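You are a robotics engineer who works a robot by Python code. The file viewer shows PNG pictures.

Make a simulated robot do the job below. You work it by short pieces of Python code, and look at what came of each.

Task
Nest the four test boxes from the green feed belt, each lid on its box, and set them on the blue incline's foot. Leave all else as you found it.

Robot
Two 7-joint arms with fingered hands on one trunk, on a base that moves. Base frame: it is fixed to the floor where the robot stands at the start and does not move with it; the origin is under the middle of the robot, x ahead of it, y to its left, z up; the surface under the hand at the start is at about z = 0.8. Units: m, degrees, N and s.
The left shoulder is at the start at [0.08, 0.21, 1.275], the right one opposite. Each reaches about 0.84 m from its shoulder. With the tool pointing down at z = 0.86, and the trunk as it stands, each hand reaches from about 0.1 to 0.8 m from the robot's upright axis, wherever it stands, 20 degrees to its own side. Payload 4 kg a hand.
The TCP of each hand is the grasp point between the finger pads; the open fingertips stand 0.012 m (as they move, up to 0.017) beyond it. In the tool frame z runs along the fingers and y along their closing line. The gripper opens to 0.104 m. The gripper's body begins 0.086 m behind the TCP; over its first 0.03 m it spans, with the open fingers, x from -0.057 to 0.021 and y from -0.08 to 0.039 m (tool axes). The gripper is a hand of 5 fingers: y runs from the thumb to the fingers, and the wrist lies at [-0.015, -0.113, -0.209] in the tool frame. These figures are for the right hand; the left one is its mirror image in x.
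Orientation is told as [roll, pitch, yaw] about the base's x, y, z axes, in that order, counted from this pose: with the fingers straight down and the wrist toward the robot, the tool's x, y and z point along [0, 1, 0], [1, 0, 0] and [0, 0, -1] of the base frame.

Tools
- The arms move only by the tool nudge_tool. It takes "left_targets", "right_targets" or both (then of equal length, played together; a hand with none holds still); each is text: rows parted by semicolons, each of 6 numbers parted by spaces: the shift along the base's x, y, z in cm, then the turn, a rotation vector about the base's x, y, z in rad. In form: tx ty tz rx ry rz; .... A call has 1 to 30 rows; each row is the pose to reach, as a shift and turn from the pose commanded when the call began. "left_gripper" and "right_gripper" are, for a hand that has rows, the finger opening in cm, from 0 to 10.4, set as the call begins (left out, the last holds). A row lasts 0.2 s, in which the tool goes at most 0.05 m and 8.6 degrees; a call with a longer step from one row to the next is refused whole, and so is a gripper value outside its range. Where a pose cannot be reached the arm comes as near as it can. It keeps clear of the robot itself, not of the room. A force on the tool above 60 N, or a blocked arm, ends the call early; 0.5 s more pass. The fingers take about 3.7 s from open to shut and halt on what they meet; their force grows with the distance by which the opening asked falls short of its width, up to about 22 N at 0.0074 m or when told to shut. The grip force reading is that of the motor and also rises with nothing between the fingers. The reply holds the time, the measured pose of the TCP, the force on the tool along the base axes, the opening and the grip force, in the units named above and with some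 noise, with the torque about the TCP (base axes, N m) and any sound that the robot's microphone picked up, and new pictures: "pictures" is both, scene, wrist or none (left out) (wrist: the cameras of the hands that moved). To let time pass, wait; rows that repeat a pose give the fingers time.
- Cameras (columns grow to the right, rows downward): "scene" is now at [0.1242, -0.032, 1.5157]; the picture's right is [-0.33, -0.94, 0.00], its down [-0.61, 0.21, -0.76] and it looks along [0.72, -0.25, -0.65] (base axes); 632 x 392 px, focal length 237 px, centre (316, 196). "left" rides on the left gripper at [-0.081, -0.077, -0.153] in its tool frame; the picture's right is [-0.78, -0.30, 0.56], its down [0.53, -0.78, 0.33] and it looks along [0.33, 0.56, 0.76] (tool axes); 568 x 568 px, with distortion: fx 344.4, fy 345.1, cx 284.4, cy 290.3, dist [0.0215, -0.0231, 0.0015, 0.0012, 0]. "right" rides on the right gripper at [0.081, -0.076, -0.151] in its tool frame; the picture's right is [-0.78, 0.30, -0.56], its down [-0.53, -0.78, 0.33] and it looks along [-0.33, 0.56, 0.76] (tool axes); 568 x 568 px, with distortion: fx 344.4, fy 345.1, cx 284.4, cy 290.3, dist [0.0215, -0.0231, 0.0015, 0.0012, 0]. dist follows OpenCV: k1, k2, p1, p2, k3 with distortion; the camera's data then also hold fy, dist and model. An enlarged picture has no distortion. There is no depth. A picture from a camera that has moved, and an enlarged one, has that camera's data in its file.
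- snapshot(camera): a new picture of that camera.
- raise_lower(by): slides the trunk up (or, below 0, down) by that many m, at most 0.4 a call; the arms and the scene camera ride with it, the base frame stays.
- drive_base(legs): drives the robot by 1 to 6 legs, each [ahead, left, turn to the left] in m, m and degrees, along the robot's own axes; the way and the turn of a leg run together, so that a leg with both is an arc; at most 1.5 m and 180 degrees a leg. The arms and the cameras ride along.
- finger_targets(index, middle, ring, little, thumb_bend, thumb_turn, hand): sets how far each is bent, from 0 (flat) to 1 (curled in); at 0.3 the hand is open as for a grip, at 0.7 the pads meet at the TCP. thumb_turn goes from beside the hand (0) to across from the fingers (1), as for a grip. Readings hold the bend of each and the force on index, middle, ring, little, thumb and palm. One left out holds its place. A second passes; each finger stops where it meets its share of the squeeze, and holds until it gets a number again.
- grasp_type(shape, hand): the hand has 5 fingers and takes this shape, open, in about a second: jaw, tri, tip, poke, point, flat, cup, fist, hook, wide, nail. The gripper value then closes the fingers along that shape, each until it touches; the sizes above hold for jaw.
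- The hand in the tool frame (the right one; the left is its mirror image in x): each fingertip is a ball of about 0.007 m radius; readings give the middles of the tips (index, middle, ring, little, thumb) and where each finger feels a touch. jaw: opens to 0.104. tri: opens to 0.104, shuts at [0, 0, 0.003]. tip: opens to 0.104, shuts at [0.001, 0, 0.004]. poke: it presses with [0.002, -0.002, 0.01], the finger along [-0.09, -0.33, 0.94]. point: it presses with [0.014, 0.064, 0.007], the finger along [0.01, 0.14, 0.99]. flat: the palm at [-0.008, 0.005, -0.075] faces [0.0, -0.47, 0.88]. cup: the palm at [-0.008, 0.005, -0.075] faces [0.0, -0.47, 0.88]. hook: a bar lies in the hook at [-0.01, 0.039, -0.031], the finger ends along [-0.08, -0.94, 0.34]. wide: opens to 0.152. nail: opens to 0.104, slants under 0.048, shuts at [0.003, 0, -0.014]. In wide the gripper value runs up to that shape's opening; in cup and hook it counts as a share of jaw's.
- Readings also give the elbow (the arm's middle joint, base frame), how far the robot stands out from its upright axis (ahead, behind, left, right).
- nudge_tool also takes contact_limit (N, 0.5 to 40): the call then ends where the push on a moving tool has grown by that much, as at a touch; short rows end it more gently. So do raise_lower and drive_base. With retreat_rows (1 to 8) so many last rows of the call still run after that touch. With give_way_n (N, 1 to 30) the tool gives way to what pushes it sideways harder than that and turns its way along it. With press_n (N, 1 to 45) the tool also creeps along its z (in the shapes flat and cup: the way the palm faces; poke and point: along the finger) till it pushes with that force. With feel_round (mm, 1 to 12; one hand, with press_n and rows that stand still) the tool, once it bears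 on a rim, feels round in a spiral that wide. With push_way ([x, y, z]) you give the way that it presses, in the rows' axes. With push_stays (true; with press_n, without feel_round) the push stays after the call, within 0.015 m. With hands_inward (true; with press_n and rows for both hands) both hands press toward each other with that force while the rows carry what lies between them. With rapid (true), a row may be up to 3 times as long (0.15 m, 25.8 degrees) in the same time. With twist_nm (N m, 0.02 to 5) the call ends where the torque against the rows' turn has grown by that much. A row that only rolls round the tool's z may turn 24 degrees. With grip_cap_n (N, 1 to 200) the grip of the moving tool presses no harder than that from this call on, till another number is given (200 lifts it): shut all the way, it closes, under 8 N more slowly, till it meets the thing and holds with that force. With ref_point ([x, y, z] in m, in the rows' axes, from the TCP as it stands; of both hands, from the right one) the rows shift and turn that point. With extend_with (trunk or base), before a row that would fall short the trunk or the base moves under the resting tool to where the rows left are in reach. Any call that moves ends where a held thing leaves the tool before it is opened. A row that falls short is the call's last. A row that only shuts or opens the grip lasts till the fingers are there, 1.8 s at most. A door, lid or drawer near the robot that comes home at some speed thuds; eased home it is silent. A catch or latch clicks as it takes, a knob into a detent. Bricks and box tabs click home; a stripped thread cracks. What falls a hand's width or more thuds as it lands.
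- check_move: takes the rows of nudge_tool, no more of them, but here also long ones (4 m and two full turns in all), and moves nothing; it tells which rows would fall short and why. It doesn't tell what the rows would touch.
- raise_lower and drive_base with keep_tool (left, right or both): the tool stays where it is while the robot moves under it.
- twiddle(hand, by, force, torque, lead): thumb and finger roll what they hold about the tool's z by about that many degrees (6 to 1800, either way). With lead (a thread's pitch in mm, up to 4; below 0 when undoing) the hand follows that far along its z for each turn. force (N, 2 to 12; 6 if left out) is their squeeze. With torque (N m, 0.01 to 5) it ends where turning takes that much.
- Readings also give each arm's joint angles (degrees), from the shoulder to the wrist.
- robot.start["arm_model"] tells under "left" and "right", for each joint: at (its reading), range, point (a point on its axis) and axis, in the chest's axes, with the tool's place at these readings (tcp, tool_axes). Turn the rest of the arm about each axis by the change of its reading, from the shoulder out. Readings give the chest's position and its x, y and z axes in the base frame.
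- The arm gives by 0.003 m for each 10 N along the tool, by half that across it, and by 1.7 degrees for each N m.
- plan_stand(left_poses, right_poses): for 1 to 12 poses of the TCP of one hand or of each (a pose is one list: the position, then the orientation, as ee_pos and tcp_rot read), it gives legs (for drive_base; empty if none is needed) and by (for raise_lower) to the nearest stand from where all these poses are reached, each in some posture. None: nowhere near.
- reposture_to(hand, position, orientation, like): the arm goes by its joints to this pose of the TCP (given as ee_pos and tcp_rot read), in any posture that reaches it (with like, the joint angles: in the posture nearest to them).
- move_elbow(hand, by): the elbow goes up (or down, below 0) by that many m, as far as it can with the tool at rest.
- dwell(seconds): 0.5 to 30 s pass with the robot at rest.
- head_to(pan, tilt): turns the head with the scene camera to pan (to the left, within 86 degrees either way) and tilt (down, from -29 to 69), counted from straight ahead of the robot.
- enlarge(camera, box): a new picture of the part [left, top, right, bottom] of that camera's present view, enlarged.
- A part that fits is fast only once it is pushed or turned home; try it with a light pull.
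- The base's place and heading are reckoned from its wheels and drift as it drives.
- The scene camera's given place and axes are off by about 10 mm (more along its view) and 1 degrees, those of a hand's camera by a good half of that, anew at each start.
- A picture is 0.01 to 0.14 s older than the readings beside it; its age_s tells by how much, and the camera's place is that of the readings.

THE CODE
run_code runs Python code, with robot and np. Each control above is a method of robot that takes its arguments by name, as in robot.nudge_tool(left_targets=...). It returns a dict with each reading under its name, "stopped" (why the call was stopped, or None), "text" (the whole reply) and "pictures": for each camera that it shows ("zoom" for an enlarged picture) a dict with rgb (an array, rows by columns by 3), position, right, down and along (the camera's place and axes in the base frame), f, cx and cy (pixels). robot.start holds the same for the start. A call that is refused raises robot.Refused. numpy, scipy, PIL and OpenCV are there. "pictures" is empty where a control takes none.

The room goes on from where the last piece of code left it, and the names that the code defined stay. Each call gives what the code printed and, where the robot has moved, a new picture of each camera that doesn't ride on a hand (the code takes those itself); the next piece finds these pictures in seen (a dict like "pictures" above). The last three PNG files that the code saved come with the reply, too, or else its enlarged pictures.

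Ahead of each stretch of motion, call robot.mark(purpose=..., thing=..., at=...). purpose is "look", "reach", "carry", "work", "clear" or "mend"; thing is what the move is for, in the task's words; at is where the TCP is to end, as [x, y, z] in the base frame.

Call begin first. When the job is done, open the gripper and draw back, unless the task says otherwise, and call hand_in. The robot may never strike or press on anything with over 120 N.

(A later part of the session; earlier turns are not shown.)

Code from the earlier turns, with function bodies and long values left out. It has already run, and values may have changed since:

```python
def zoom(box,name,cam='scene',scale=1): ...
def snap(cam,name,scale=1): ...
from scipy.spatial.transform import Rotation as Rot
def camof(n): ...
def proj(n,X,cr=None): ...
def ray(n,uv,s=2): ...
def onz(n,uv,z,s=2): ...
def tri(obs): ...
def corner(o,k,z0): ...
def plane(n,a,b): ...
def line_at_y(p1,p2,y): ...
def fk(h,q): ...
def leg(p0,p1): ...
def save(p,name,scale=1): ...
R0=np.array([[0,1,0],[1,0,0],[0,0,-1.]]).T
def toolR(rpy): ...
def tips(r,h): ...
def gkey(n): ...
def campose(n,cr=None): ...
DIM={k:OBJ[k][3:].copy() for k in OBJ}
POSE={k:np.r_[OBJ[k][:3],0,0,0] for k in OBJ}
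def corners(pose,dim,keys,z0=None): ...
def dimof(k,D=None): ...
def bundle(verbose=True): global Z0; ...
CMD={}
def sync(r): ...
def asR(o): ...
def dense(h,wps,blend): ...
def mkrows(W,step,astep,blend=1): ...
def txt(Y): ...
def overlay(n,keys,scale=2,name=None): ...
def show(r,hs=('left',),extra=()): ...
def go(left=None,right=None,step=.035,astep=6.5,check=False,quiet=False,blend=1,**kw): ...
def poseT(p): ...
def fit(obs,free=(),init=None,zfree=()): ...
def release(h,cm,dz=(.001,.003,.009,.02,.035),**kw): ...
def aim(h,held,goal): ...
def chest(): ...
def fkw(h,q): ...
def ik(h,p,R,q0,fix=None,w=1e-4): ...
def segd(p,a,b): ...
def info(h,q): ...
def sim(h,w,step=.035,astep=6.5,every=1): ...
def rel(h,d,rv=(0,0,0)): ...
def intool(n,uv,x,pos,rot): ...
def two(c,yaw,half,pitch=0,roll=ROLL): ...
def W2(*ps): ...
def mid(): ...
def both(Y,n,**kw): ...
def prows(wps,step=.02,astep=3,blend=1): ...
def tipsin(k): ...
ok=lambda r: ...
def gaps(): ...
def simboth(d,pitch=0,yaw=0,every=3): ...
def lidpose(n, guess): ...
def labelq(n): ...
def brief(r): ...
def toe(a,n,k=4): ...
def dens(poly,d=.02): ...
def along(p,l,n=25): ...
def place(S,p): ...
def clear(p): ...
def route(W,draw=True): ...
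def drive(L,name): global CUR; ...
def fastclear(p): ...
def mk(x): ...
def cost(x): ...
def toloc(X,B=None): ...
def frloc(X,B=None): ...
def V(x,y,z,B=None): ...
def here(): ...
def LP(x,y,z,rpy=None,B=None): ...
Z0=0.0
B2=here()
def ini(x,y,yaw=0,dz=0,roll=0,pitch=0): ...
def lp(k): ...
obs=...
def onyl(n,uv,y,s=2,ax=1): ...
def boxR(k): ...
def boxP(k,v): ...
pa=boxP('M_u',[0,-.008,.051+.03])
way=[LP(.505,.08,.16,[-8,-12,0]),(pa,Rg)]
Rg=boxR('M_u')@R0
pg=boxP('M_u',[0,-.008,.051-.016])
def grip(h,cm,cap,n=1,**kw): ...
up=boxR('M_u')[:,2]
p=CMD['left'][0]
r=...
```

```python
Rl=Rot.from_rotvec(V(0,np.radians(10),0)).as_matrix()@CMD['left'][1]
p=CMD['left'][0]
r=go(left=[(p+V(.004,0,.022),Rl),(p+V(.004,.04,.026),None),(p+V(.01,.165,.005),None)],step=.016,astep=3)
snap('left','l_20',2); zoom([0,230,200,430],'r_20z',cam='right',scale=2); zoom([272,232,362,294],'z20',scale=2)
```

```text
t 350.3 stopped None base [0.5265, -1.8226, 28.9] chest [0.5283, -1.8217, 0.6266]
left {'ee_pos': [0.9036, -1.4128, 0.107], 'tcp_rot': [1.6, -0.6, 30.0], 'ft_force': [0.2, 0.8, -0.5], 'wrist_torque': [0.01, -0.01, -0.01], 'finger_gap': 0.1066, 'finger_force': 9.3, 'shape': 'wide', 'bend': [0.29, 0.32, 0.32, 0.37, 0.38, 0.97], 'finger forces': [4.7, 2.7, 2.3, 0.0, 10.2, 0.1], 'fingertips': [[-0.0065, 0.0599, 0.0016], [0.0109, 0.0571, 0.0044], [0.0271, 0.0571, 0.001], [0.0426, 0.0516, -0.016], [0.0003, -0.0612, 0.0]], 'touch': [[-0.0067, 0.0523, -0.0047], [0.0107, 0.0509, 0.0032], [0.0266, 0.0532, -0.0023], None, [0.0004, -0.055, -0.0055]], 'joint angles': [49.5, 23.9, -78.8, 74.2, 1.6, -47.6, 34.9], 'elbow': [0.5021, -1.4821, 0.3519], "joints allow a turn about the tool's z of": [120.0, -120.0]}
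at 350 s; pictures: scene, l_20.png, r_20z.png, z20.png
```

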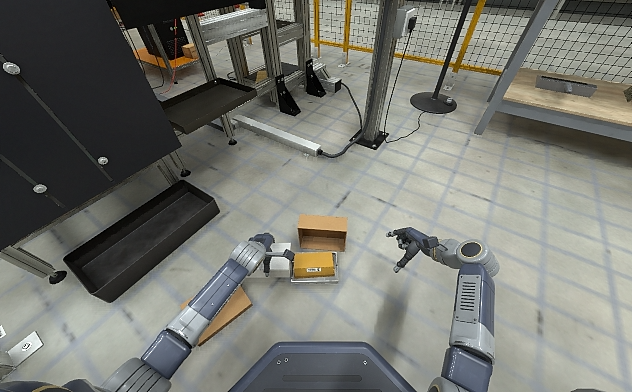

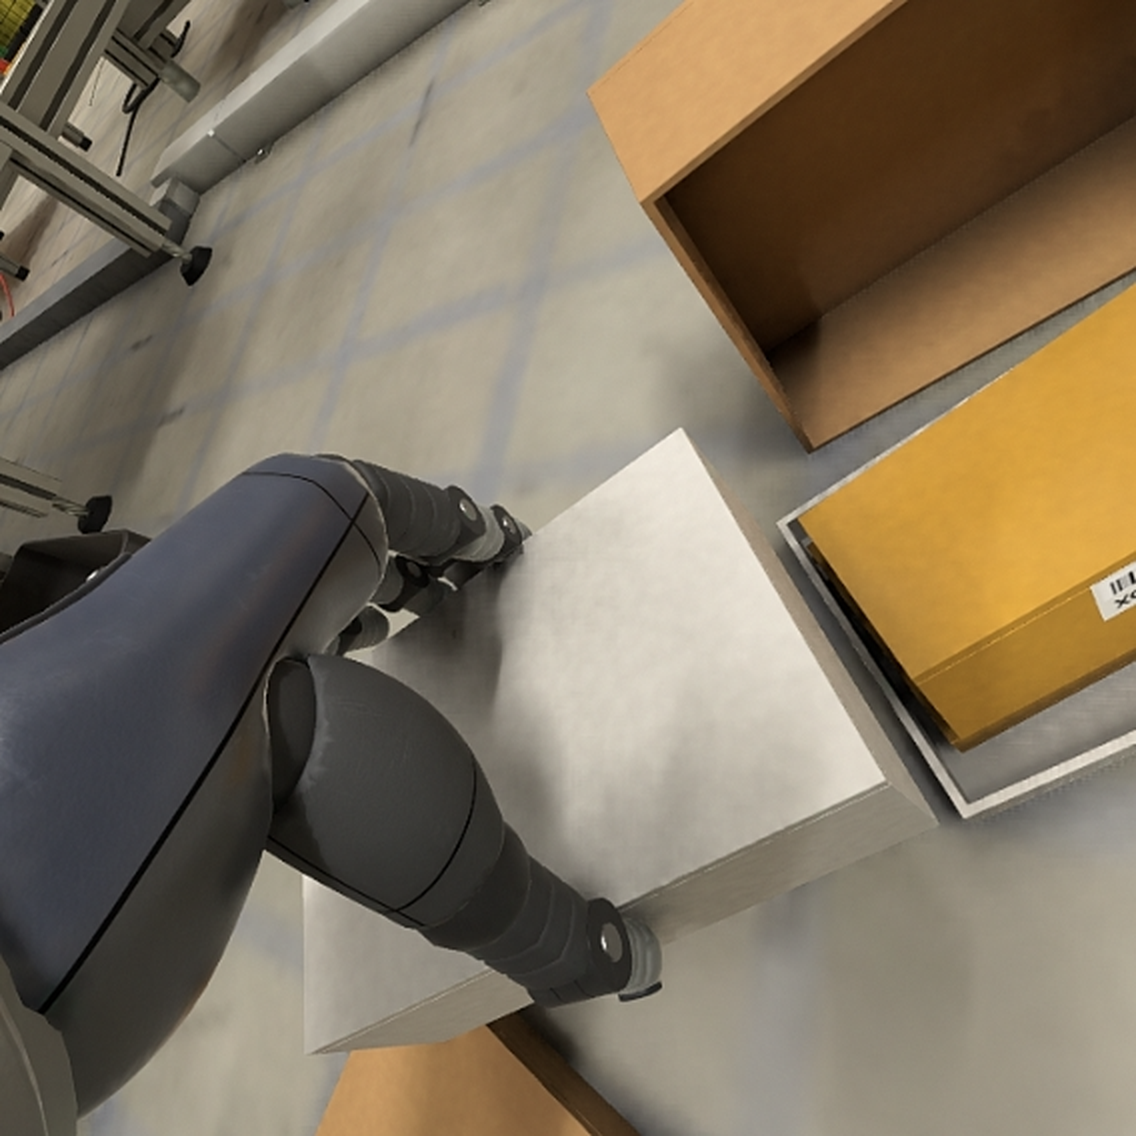

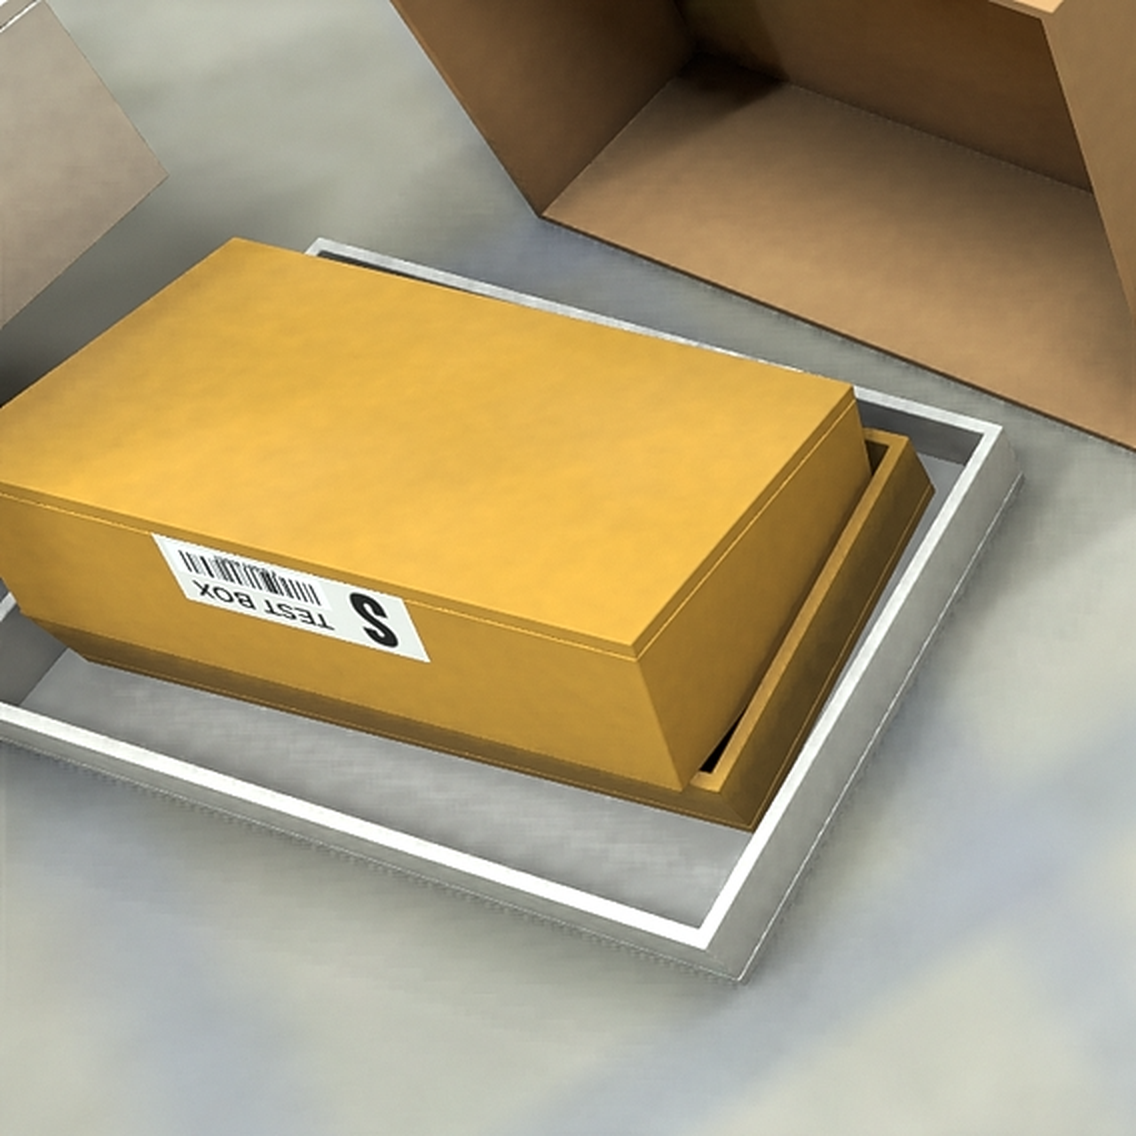

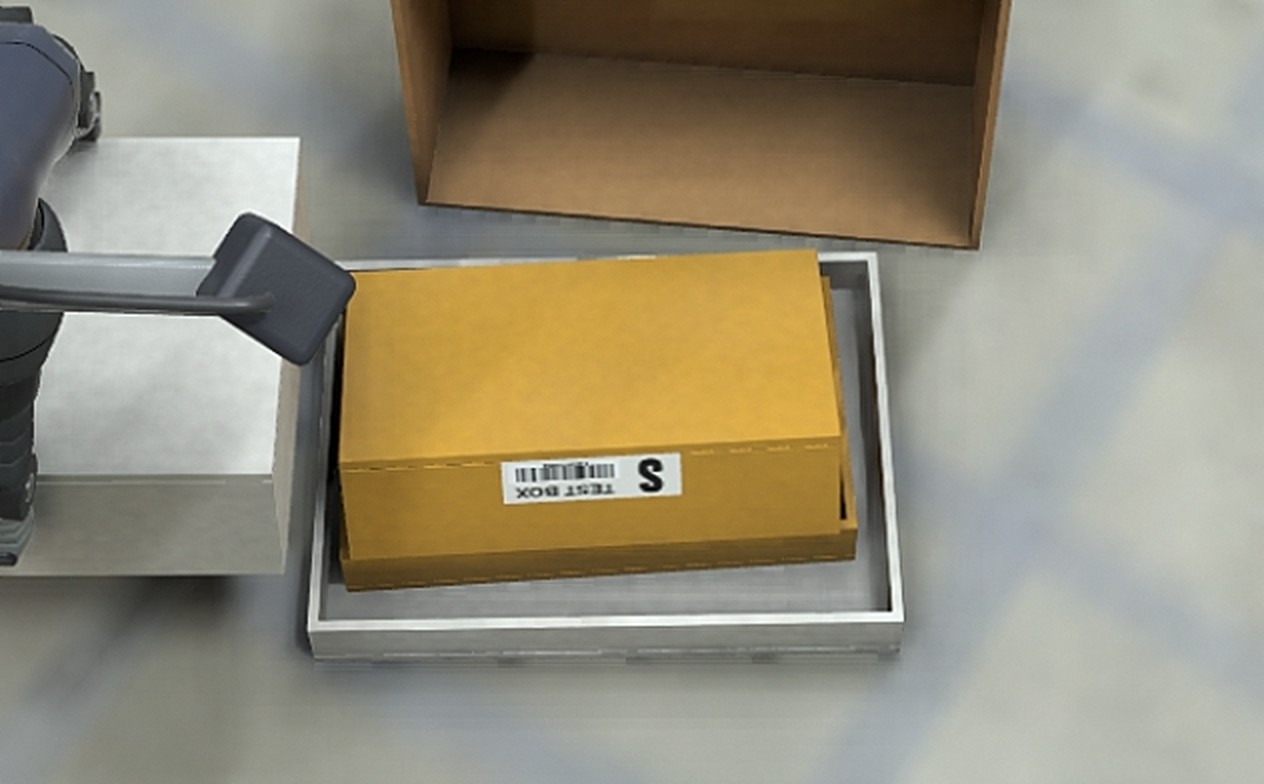

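```python
o2={'S_u':{'z20':{'tFR':(816,249),'tNR':(840,436),'tNL':(340,460),'bNR':(839,533),'bNL':(350,560)},'r_20z':{'tFL':(233,237),'tFR':(853,386),'tNR':(634,645),'bNR':(681,791)},'l_20':{'tFL':(798,517),'tNL':(908,677)}},
 'Sl_u':{'z20':{'tNR':(858,529),'bNR':(854,560),'bNL':(347,591),'tFR':(830,277),'tNL':(340,561)},'r_20z':{'tFR':(906,438),'bFR':(935,491),'tNR':(718,791),'bNR':(752,832),'bNL':(88,660)},'l_20':{'bNL':(962,752)}},
 'Ml_u':{'z20':{'tFR':(877,253),'tNR':(905,620),'tNL':(307,630),'bNR':(900,658)},'r_20z':{'tFL':(317,238),'tFR':(1003,428),'tNR':(706,949),'bNR':(746,986)},'l_20':{'tFL':(777,522),'tNL':(963,818)}},
 'M_h':{'l_20':{'tFR':(681,428),'tNR':(885,780),'tNL':(305,1055),'bNR':(940,822)},'z20':{'tFR':(299,138),'tNR':(272,474),'bNR':(283,573)},'r_20z':{'bFR':(169,177)}}}
fit(o2,free=tuple(o2),init={'S_u':ini(.545,.025,3,.012,0,12),'Sl_u':ini(.545,.025,3,.005),'M_h':ini(.53,.187,1,.05)})
for k in o2: lp(k)
```

```text
[('S_u', 'z20', 1.9), ('S_u', 'r_20z', 1.1), ('S_u', 'l_20', 3.6), ('Sl_u', 'z20', 1.0), ('Sl_u', 'r_20z', 3.1), ('Sl_u', 'l_20', 1.2), ('Ml_u', 'z20', 5.4), ('Ml_u', 'r_20z', 1.5), ('Ml_u', 'l_20', 1.2), ('M_h', 'l_20', 4.7), ('M_h', 'z20', 3.4), ('M_h', 'r_20z', 0.8)]
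S_u [ 0.979  -1.5433  0.0158] rpy [ 0.58 15.89 31.98] sd [0.0007 0.0007 0.0006] [0.17 0.23 0.13]
Sl_u [ 0.9854 -1.5408  0.0023] rpy [-0.22 -0.05 32.13] sd [0.0007 0.0007 0.0007] [0.21 0.29 0.12]
Ml_u [ 0.9832 -1.5457 -0.0012] rpy [ 0.38  0.46 29.61] sd [0.0007 0.0007 0.0007] [0.18 0.27 0.1 ]
M_h [ 0.8931 -1.4064  0.0645] rpy [ 2.24  5.82 30.15] sd [0.0007 0.0006 0.0006] [0.23 0.2  0.14]
S_u local [0.5311 0.0258 0.0158] roll,pitch,yaw [ 0.58 15.89  3.08]
Sl_u local [0.5379 0.0249 0.0023] roll,pitch,yaw [-0.22 -0.05  3.23]
Ml_u local [ 0.5336  0.0217 -0.0012] roll,pitch,yaw [0.38 0.46 0.71]
M_h local [0.5221 0.1873 0.0645] roll,pitch,yaw [2.24 5.82 1.25]
at 350 s; pictures: none, as the robot has not moved
```

```python
ys=np.degrees(POSE['S_u'][2])
Rg=toolR([0.5,11,ys]); pg=boxP('S_u',[0,.007,.040-.012])+[0,0,.003]; pa=pg+V(-.002,0,.035)
print(toloc(pg,B2))
robot.mark(purpose='mend',thing='small test box',at=pg.tolist())
wayR=[LP(.50,-.12,.17,[20,0,0]),LP(.52,.0,.12,[4,6,2]),(pa,Rg)]
wayL=[rel('left',V(0,.06,0)),rel('left',V(0,.10,0)),rel('left',V(0,.105,0))]
go(right=wayR+[(pg,Rg)],left=wayL+wayL[-1:],check=True)
r=robot.grasp_type(shape='jaw',hand='right')
r=go(right=wayR,left=wayL,right_gripper=9.4,step=.028)
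snap('right','r_21',2)
```

```text
[0.5384 0.0329 0.0458]
12 ['every row is in reach']
t 354.3 stopped None base [0.5265, -1.8226, 28.9] chest [0.5291, -1.8216, 0.6264]
left {'ee_pos': [0.8542, -1.3201, 0.1069], 'tcp_rot': [1.6, -0.5, 30.0], 'ft_force': [0.0, 0.2, 0.2], 'wrist_torque': [0.01, -0.01, -0.01], 'finger_gap': 0.1075, 'finger_force': 8.3, 'shape': 'wide', 'bend': [0.29, 0.32, 0.32, 0.37, 0.38, 0.97], 'finger forces': [4.2, 2.6, 2.3, 0.0, 9.4, 0.1], 'fingertips': [[-0.0065, 0.0599, 0.0016], [0.0115, 0.0571, 0.0041], [0.0271, 0.0571, 0.001], [0.0426, 0.0516, -0.016], [0.0003, -0.0612, 0.0]], 'touch': [[-0.0071, 0.0518, -0.0047], [0.0114, 0.051, 0.0031], [0.0272, 0.0523, -0.0017], None, [-0.0003, -0.0555, -0.0053]], 'joint angles': [65.8, 28.9, -82.9, 72.5, 17.5, -41.6, 16.4], 'elbow': [0.4668, -1.4596, 0.3609], "joints allow a turn about the tool's z of": [100.0, -130.0]}
right {'ee_pos': [0.98, -1.5328, 0.0812], 'tcp_rot': [0.7, 11.0, 31.9], 'ft_force': [-0.8, 0.5, 0.6], 'wrist_torque': [0.0, 0.0, -0.03], 'finger_gap': 0.0955, 'finger_force': 0.0, 'shape': 'jaw', 'bend': [0.33, 0.34, 0.34, 0.37, 0.32, 0.98], 'finger forces': [0.1, 0.0, 0.1, 0.0, 0.1, 0.1], 'fingertips': [[0.0066, 0.0547, 0.0034], [-0.0111, 0.0538, 0.0048], [-0.0286, 0.0546, 0.0001], [-0.0425, 0.049, -0.0162], [-0.0004, -0.0547, 0.0036]], 'joint angles': [-24.3, 34.2, -13.5, 41.4, -7.7, -52.8, 37.6], 'elbow': [0.7961, -1.8472, 0.369], "joints allow a turn about the tool's z of": [40.0, -70.0]}
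at 354 s; pictures: scene, r_21.png
```

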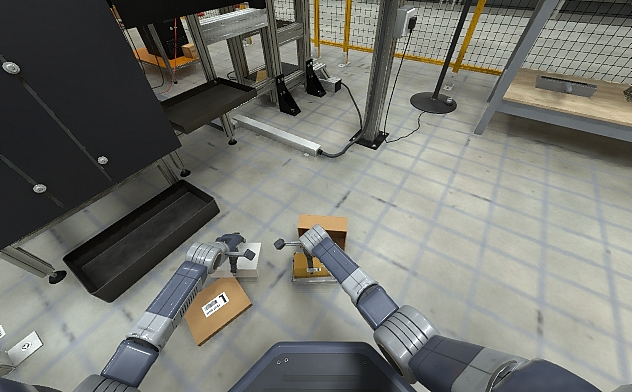

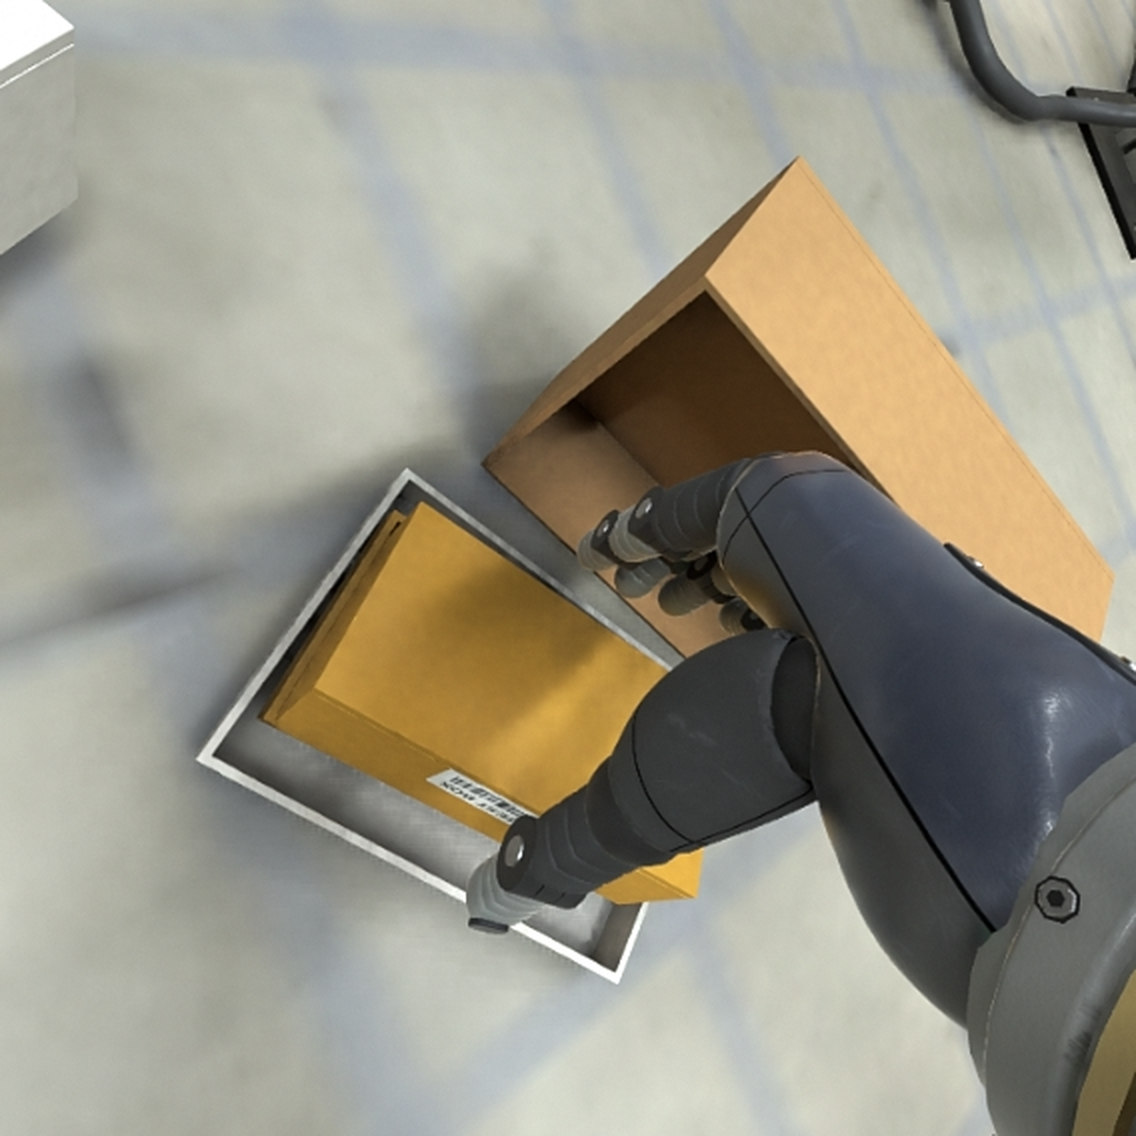

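```python
o2['S_u']['r_21']={'tFL':(421,501),'tNL':(315,688),'tNR':(696,897),'bNL':(273,724)}
o2['Sl_u']['r_21']={'tNL':(259,717),'tFL':(396,510)}
o2['Ml_u']['r_21']={'tFL':(407,468),'tNL':(196,760),'tNR':(620,984)}
fit({k:o2[k] for k in('S_u','Sl_u','Ml_u')},free=('S_u','Sl_u','Ml_u'))
for k in('S_u','Sl_u','Ml_u'): lp(k)
pg=boxP('S_u',[0,.007,.040-.012])+[0,0,.003]
r=go(right=[(pg,Rg)],right_gripper=8.8,step=.012,contact_limit=4)
r=grip('right',6.0,6,n=4)
snap('right','r_22',2)
```

```text
[('S_u', 'z20', 1.5), ('S_u', 'r_20z', 0.9), ('S_u', 'l_20', 3.6), ('S_u', 'r_21', 1.2), ('Sl_u', 'z20', 0.9), ('Sl_u', 'r_20z', 2.8), ('Sl_u', 'l_20', 1.2), ('Sl_u', 'r_21', 4.3), ('Ml_u', 'z20', 5.5), ('Ml_u', 'r_20z', 1.5), ('Ml_u', 'l_20', 1.5), ('Ml_u', 'r_21', 1.3)]
S_u [ 0.9787 -1.5434  0.0166] rpy [ 0.52 15.88 31.95] sd [0.0005 0.0005 0.0006] [0.16 0.21 0.11]
Sl_u [ 0.9851 -1.5408  0.003 ] rpy [-0.27 -0.09 32.1 ] sd [0.0005 0.0005 0.0006] [0.21 0.28 0.11]
Ml_u [ 0.9829 -1.5457 -0.0005] rpy [ 0.37  0.57 29.61] sd [0.0005 0.0005 0.0006] [0.18 0.25 0.09]
S_u local [0.5308 0.0259 0.0166] roll,pitch,yaw [ 0.52 15.88  3.05]
Sl_u local [0.5377 0.0251 0.003 ] roll,pitch,yaw [-0.27 -0.09  3.2 ]
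Ml_u local [ 0.5334  0.0218 -0.0005] roll,pitch,yaw [0.37 0.57 0.71]
t 356.2 stopped None base [0.5265, -1.8226, 28.9] chest [0.5291, -1.8216, 0.6264]
right {'ee_pos': [0.9813, -1.532, 0.047], 'tcp_rot': [0.7, 10.9, 31.9], 'ft_force': [1.2, -0.2, 0.1], 'wrist_torque': [-0.02, 0.01, 0.0], 'finger_gap': 0.0873, 'finger_force': 0.1, 'shape': 'jaw', 'bend': [0.36, 0.36, 0.36, 0.39, 0.37, 0.98], 'finger forces': [0.0, 0.0, 0.0, 0.0, 0.1, 0.0], 'fingertips': [[0.0057, 0.0507, 0.004], [-0.011, 0.0515, 0.0034], [-0.0276, 0.0523, 0.0002], [-0.0415, 0.0475, -0.0149], [0.0004, -0.0521, 0.0028]], 'joint angles': [-25.6, 37.0, -13.6, 30.3, -8.5, -44.7, 40.0], 'elbow': [0.7979, -1.8354, 0.375], "joints allow a turn about the tool's z of": [30.0, -50.0]}
t 357.8 stopped None base [0.5265, -1.8226, 28.9] chest [0.5291, -1.8216, 0.6264]
right {'ee_pos': [0.9813, -1.5322, 0.0471], 'tcp_rot': [0.7, 11.0, 31.9], 'ft_force': [-0.8, -0.1, 0.1], 'mean force': [0.04, -0.1, 0.47], 'wrist_torque': [0.0, 0.03, 0.02], 'finger_gap': 0.0668, 'finger_force': 5.6, 'shape': 'jaw', 'bend': [0.44, 0.44, 0.44, 0.47, 0.45, 0.99], 'finger forces': [3.0, 1.2, 0.6, 0.4, 5.8, 0.1], 'fingertips': [[0.0056, 0.0418, 0.003], [-0.0111, 0.041, 0.0041], [-0.0269, 0.0415, -0.0007], [-0.0433, 0.0395, -0.0125], [-0.0004, -0.041, 0.0033]], 'touch': [[0.0056, 0.0361, 0.0029], [-0.011, 0.0364, 0.0033], [-0.0269, 0.0356, 0.0003], [-0.0425, 0.0367, -0.0081], [0.0005, -0.0365, 0.003]], 'joint angles': [-25.5, 37.0, -13.6, 30.4, -8.4, -44.8, 40.0], 'elbow': [0.7979, -1.8354, 0.375], "joints allow a turn about the tool's z of": [30.0, -50.0]}
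at 358 s; pictures: scene, r_22.png
```

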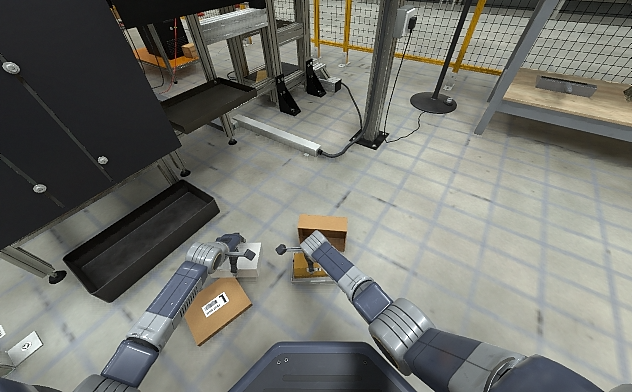

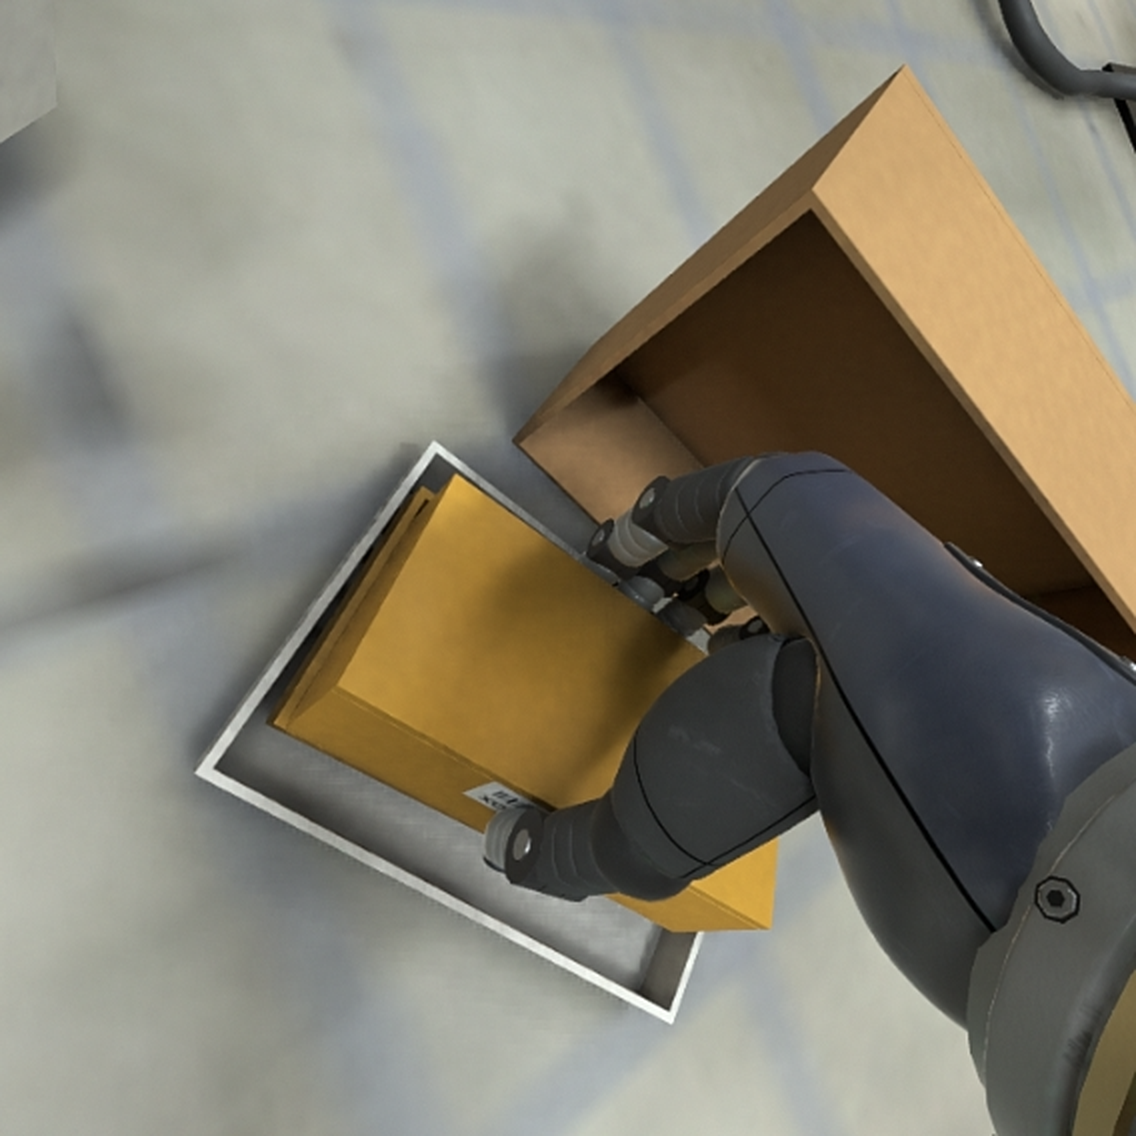

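```python
p=CMD['right'][0]
r=go(right=[(p+V(0,0,.012),toolR([.5,8,ys])),(p+V(-.002,0,.036),toolR([0,-4.5,ys])),(p+V(-.002,-.02,.04),None),(p+V(0,-.065,.04),None)],step=.010,astep=3)
snap('right','r_23',2); zoom([272,232,362,294],'z23',scale=2)
```

```text
t 360.7 stopped None base [0.5265, -1.8226, 28.9] chest [0.529, -1.8218, 0.6264]
right {'ee_pos': [1.0128, -1.5883, 0.0852], 'tcp_rot': [0.0, -4.3, 32.1], 'ft_force': [-0.6, -0.2, -0.3], 'wrist_torque': [0.01, 0.03, 0.01], 'finger_gap': 0.0668, 'finger_force': 6.0, 'shape': 'jaw', 'bend': [0.44, 0.44, 0.44, 0.47, 0.45, 0.99], 'finger forces': [3.0, 1.4, 0.8, 0.5, 5.6, 0.1], 'fingertips': [[0.0056, 0.0418, 0.003], [-0.0111, 0.041, 0.0041], [-0.0269, 0.0415, -0.0007], [-0.0433, 0.0395, -0.0125], [-0.0004, -0.041, 0.0033]], 'touch': [[0.0062, 0.0357, 0.0024], [-0.0117, 0.0362, 0.0036], [-0.0266, 0.0356, -0.0007], [-0.0425, 0.036, -0.0087], [0.0002, -0.0359, 0.0029]], 'joint angles': [-15.7, 17.6, -14.8, 59.9, -21.2, -41.2, 39.6], 'elbow': [0.7541, -1.9218, 0.3351], "joints allow a turn about the tool's z of": [80.0, -100.0]}
at 361 s; pictures: scene, r_23.png, z23.png
```

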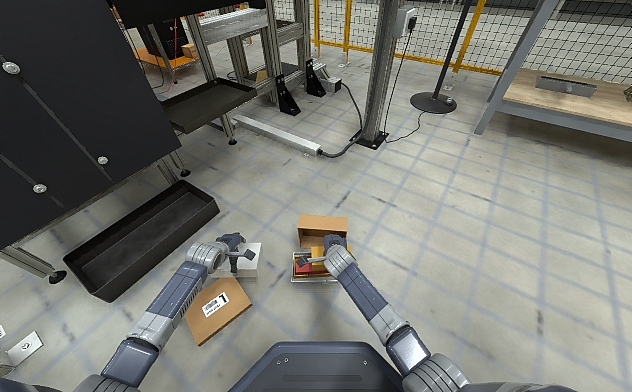

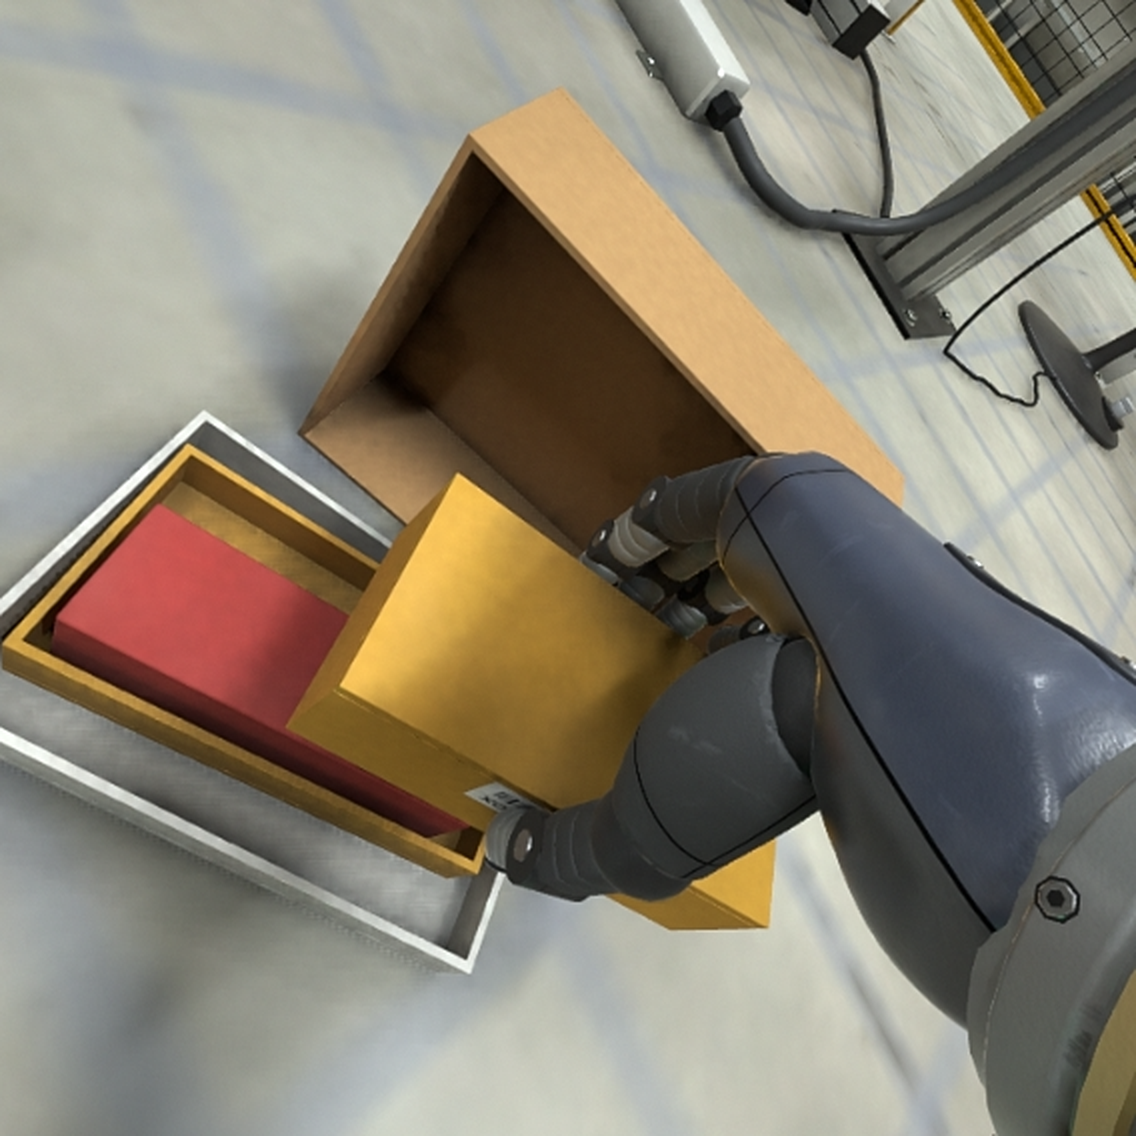

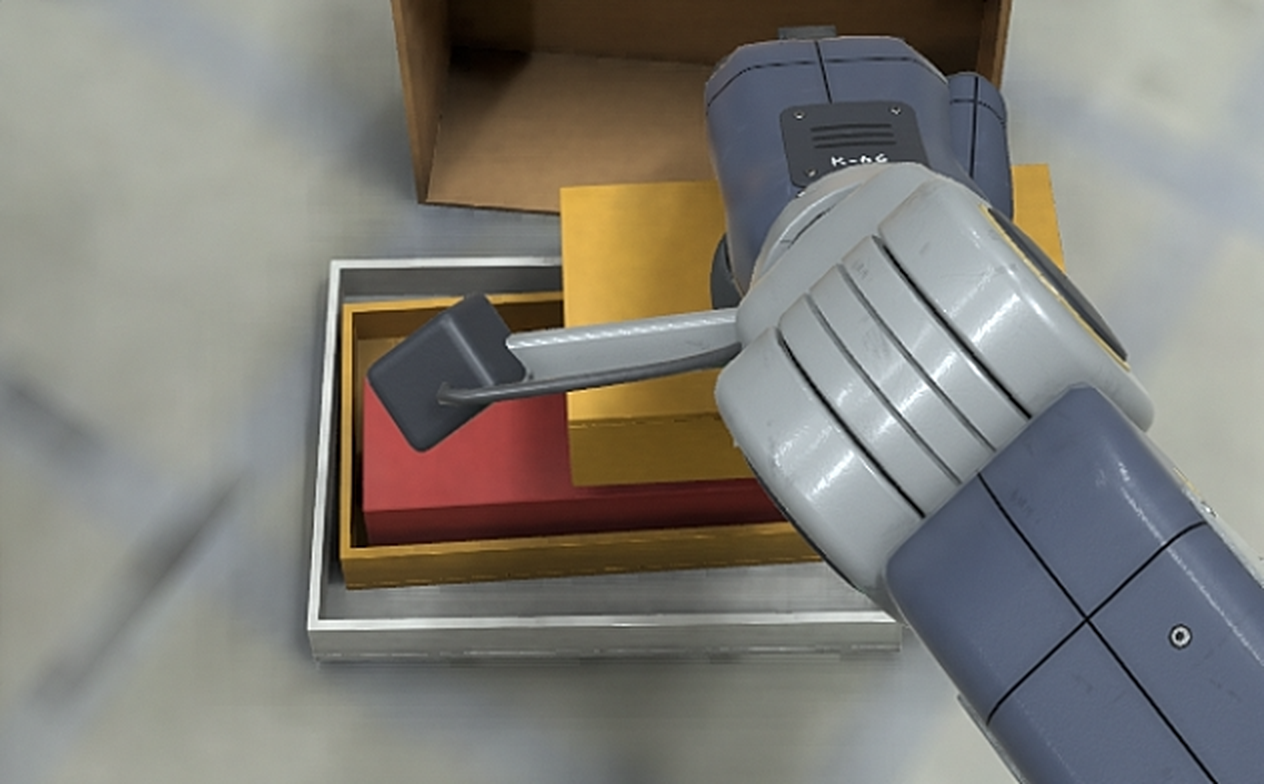

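```python
zoom([0,190,270,460],'r_23z',cam='right',scale=2)
o3={'XS_u':{'r_23':{'tFL':(160,505),'tNL':(55,620)},'z23':{'tNL':(363,511),'tFL':(364,380)}},
 'Sl_u':{'r_23':{'tFL':(189,444),'tNL':(2,643),'tNR':(478,873)},'z23':{'tFL':(343,305),'tNL':(340,561),'bNL':(346,590)}},
 'Ml_u':{'r_23':{'tFL':(204,410),'tNR':(472,974)},'z23':{'tFL':(331,260),'tNL':(307,630),'bNR':(900,658)}},
 'S_h':{'r_23':{'tFL':(457,473),'tNL':(338,685),'tNR':(770,927),'bNL':(286,727),'bNR':(670,929)},'z23':{'tFL':(561,187),'tFR':(1046,163),'tNL':(567,421),'bNL':(571,487)}}}
fit(o3,free=('S_h','Sl_u','XS_u'),init={'XS_u':ini(.525,.025,3,.006),'S_h':ini(.537,-.04,3,.055),'Ml_u':np.r_[POSE['Ml_u'][:3],0,0,0]})
for k in o3: lp(k)
print(DIM)
```

```text
[('XS_u', 'r_23', 1.5), ('XS_u', 'z23', 1.1), ('Sl_u', 'r_23', 0.8), ('Sl_u', 'z23', 1.1), ('Ml_u', 'r_23', 1.6), ('Ml_u', 'z23', 4.0), ('S_h', 'r_23', 2.2), ('S_h', 'z23', 1.6)]
XS_u [ 0.9713 -1.547   0.0097] rpy [ 0.05  1.44 31.94] sd [0.0023 0.0029 0.0067] [5.69 1.4  0.52]
Sl_u [ 0.9859 -1.5416  0.0029] rpy [-0.89 -0.88 31.86] sd [0.0009 0.0008 0.0008] [0.94 0.73 0.27]
Ml_u [ 0.9832 -1.547  -0.0001] rpy [ 0.01  0.01 29.41] sd [0.0008 0.0008 0.0002] [0.06 0.06 0.15]
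S_h [ 1.0185 -1.596   0.0532] rpy [-0.45 -0.17 31.39] sd [0.0008 0.0008 0.0007] [0.29 0.34 0.17]
XS_u local [0.5226 0.0263 0.0097] roll,pitch,yaw [0.05 1.44 3.04]
Sl_u local [0.538  0.024  0.0029] roll,pitch,yaw [-0.89 -0.88  2.96]
Ml_u local [ 0.533   0.0206 -0.0001] roll,pitch,yaw [0.01 0.01 0.51]
S_h local [ 0.5403 -0.0394  0.0532] roll,pitch,yaw [-0.45 -0.17  2.49]
{'L': array([0.1437, 0.1793, 0.0619]), 'Sl': array([0.0798, 0.1478, 0.0213]), 'Ml': array([0.1164, 0.1679, 0.0208]), 'M': array([0.1593, 0.1076, 0.0506]), 'Ll': array([0.1516, 0.1875, 0.0212]), 'XS': array([0.0412, 0.1251, 0.0314]), 'S': array([0.139 , 0.0718, 0.0399]), 'Ls': array([0.0619, 0.1793, 0.1437])}
at 361 s; pictures: r_23z.png
```

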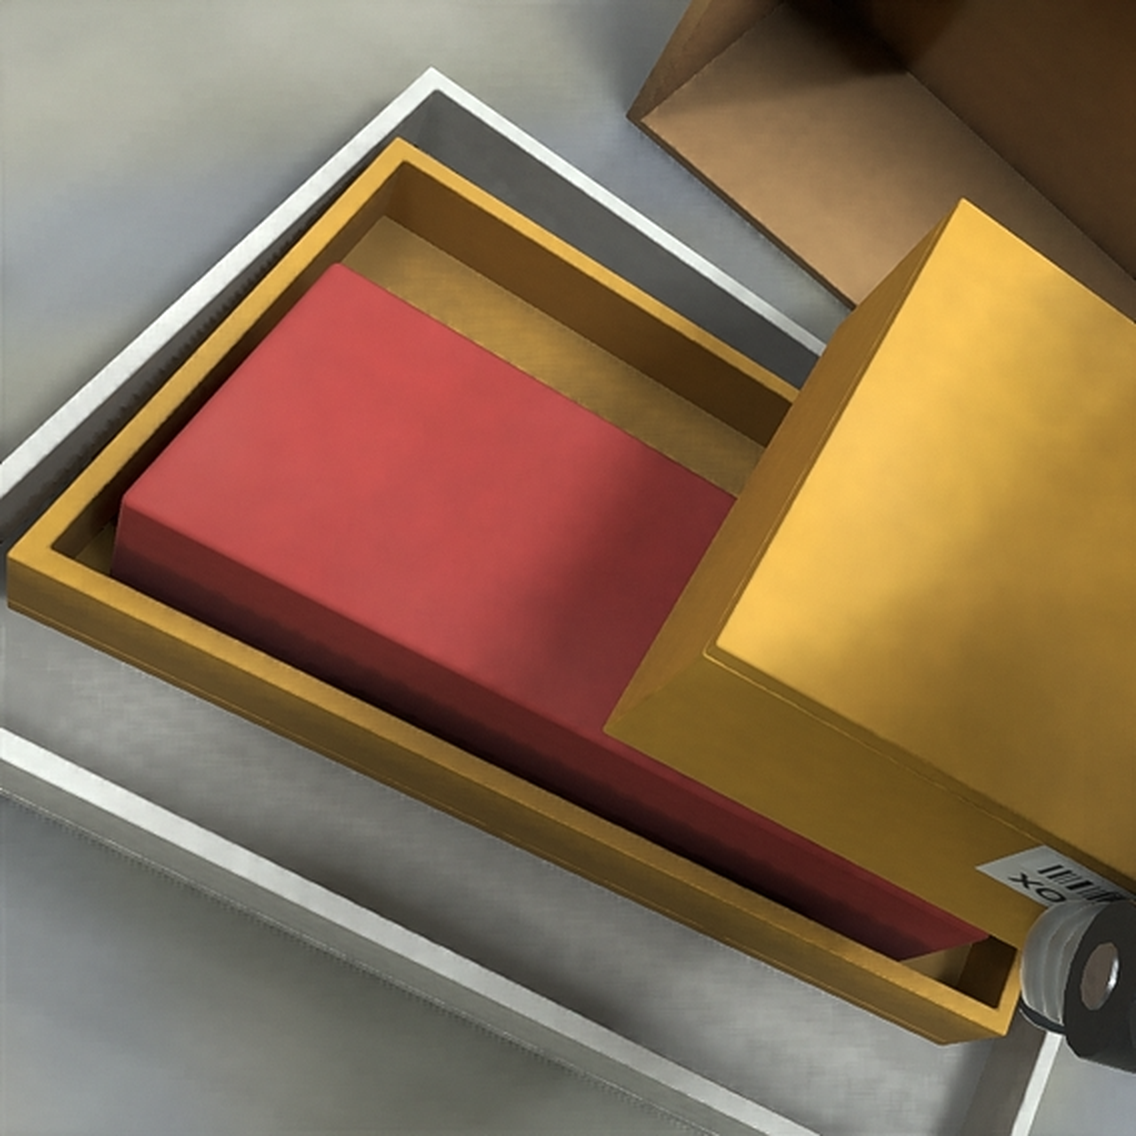

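```python
def carry(h,k,pos,rpy):
    # TCP pose that puts held thing k (as last fitted) at pos (bottom centre) with rpy (deg)
    Rn=Rot.from_euler('xyz',rpy,degrees=True).as_matrix()@boxR(k).T; c=boxP(k,[0,0,0])
    return (np.array(pos)+Rn@(CMD[h][0]-c),Rn@CMD[h][1])
ys=np.degrees(POSE['Sl_u'][2]); c=boxP('Sl_u',[0,0,0]); c[2]=0
w=[carry('right','S_h',c+V(-.006,.002,.052),[0,0,ys]),carry('right','S_h',c+V(-.007,.002,.044),[0,0,ys])]
w2=[carry('right','S_h',c+V(-.007,.002,.0295),[0,0,ys]),carry('right','S_h',c+V(.005,0,.0295),[0,0,ys]),carry('right','S_h',c+V(.005,0,.0295),[0,0,ys]),carry('right','S_h',c+V(0,0,.0295),[0,0,ys])]
r=go(right=w,step=.016)
r=go(right=w2[:2],step=.004,contact_limit=4,blend=0)
r=go(right=w2[3:],step=.004)
snap('right','r_24',2)
```

```text
t 362.4 stopped None base [0.5265, -1.8226, 28.9] chest [0.529, -1.8217, 0.6264]
right {'ee_pos': [0.9751, -1.5376, 0.078], 'tcp_rot': [0.4, -4.4, 32.6], 'ft_force': [0.2, 0.0, -0.5], 'wrist_torque': [-0.02, -0.02, -0.02], 'finger_gap': 0.0668, 'finger_force': 5.8, 'shape': 'jaw', 'bend': [0.44, 0.44, 0.44, 0.47, 0.45, 0.99], 'finger forces': [3.1, 1.6, 0.8, 0.3, 5.6, 0.0], 'fingertips': [[0.0056, 0.0418, 0.003], [-0.0111, 0.041, 0.0041], [-0.0269, 0.0415, -0.0007], [-0.0433, 0.0395, -0.0125], [-0.0004, -0.041, 0.0033]], 'touch': [[0.0061, 0.0359, 0.0022], [-0.0113, 0.0361, 0.0033], [-0.027, 0.0354, -0.0003], [-0.0432, 0.0358, -0.008], [0.0007, -0.0358, 0.0036]], 'joint angles': [-24.7, 23.0, -16.7, 51.6, -26.6, -42.6, 53.2], 'elbow': [0.7643, -1.8934, 0.3422], "joints allow a turn about the tool's z of": [60.0, -100.0]}
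t 364.2 stopped None base [0.5265, -1.8226, 28.9] chest [0.529, -1.8217, 0.6264]
right {'ee_pos': [0.986, -1.5325, 0.0633], 'tcp_rot': [0.4, -4.3, 32.5], 'ft_force': [-0.3, 0.4, -0.9], 'wrist_torque': [0.01, -0.01, -0.02], 'finger_gap': 0.0672, 'finger_force': 6.2, 'shape': 'jaw', 'bend': [0.44, 0.44, 0.44, 0.48, 0.44, 0.99], 'finger forces': [2.7, 1.2, 0.8, 0.4, 5.2, 0.0], 'fingertips': [[0.0056, 0.0418, 0.003], [-0.0103, 0.0405, 0.0034], [-0.0269, 0.0415, -0.0007], [-0.0434, 0.0393, -0.0114], [-0.0001, -0.0421, 0.0029]], 'touch': [[0.0067, 0.0357, 0.0034], [-0.01, 0.0362, 0.0031], [-0.0266, 0.0362, 0.0], [-0.0429, 0.0358, -0.0076], [0.0006, -0.0359, 0.003]], 'joint angles': [-24.9, 25.9, -16.5, 44.6, -27.6, -38.7, 55.3], 'elbow': [0.771, -1.8804, 0.3475], "joints allow a turn about the tool's z of": [50.0, -80.0]}
t 364.9 stopped None base [0.5265, -1.8226, 28.9] chest [0.529, -1.8217, 0.6264]
right {'ee_pos': [0.9822, -1.5337, 0.0617], 'tcp_rot': [0.4, -4.4, 32.4], 'ft_force': [-0.7, 0.1, 0.3], 'wrist_torque': [0.01, -0.04, 0.02], 'finger_gap': 0.0671, 'finger_force': 5.6, 'shape': 'jaw', 'bend': [0.44, 0.44, 0.44, 0.48, 0.44, 0.99], 'finger forces': [2.9, 1.2, 0.8, 0.5, 5.2, 0.0], 'fingertips': [[0.0056, 0.0418, 0.003], [-0.0101, 0.0421, 0.0045], [-0.0269, 0.0415, -0.0007], [-0.0434, 0.0393, -0.0114], [-0.0007, -0.0407, 0.0027]], 'touch': [[0.0073, 0.0365, 0.0034], [-0.0101, 0.0354, 0.0029], [-0.027, 0.0355, 0.0], [-0.0431, 0.0359, -0.0062], [0.0002, -0.0352, 0.0032]], 'joint angles': [-25.0, 24.9, -16.6, 45.8, -28.0, -39.1, 55.7], 'elbow': [0.7682, -1.8841, 0.3467], "joints allow a turn about the tool's z of": [50.0, -90.0]}
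at 365 s; pictures: scene, r_24.png
```

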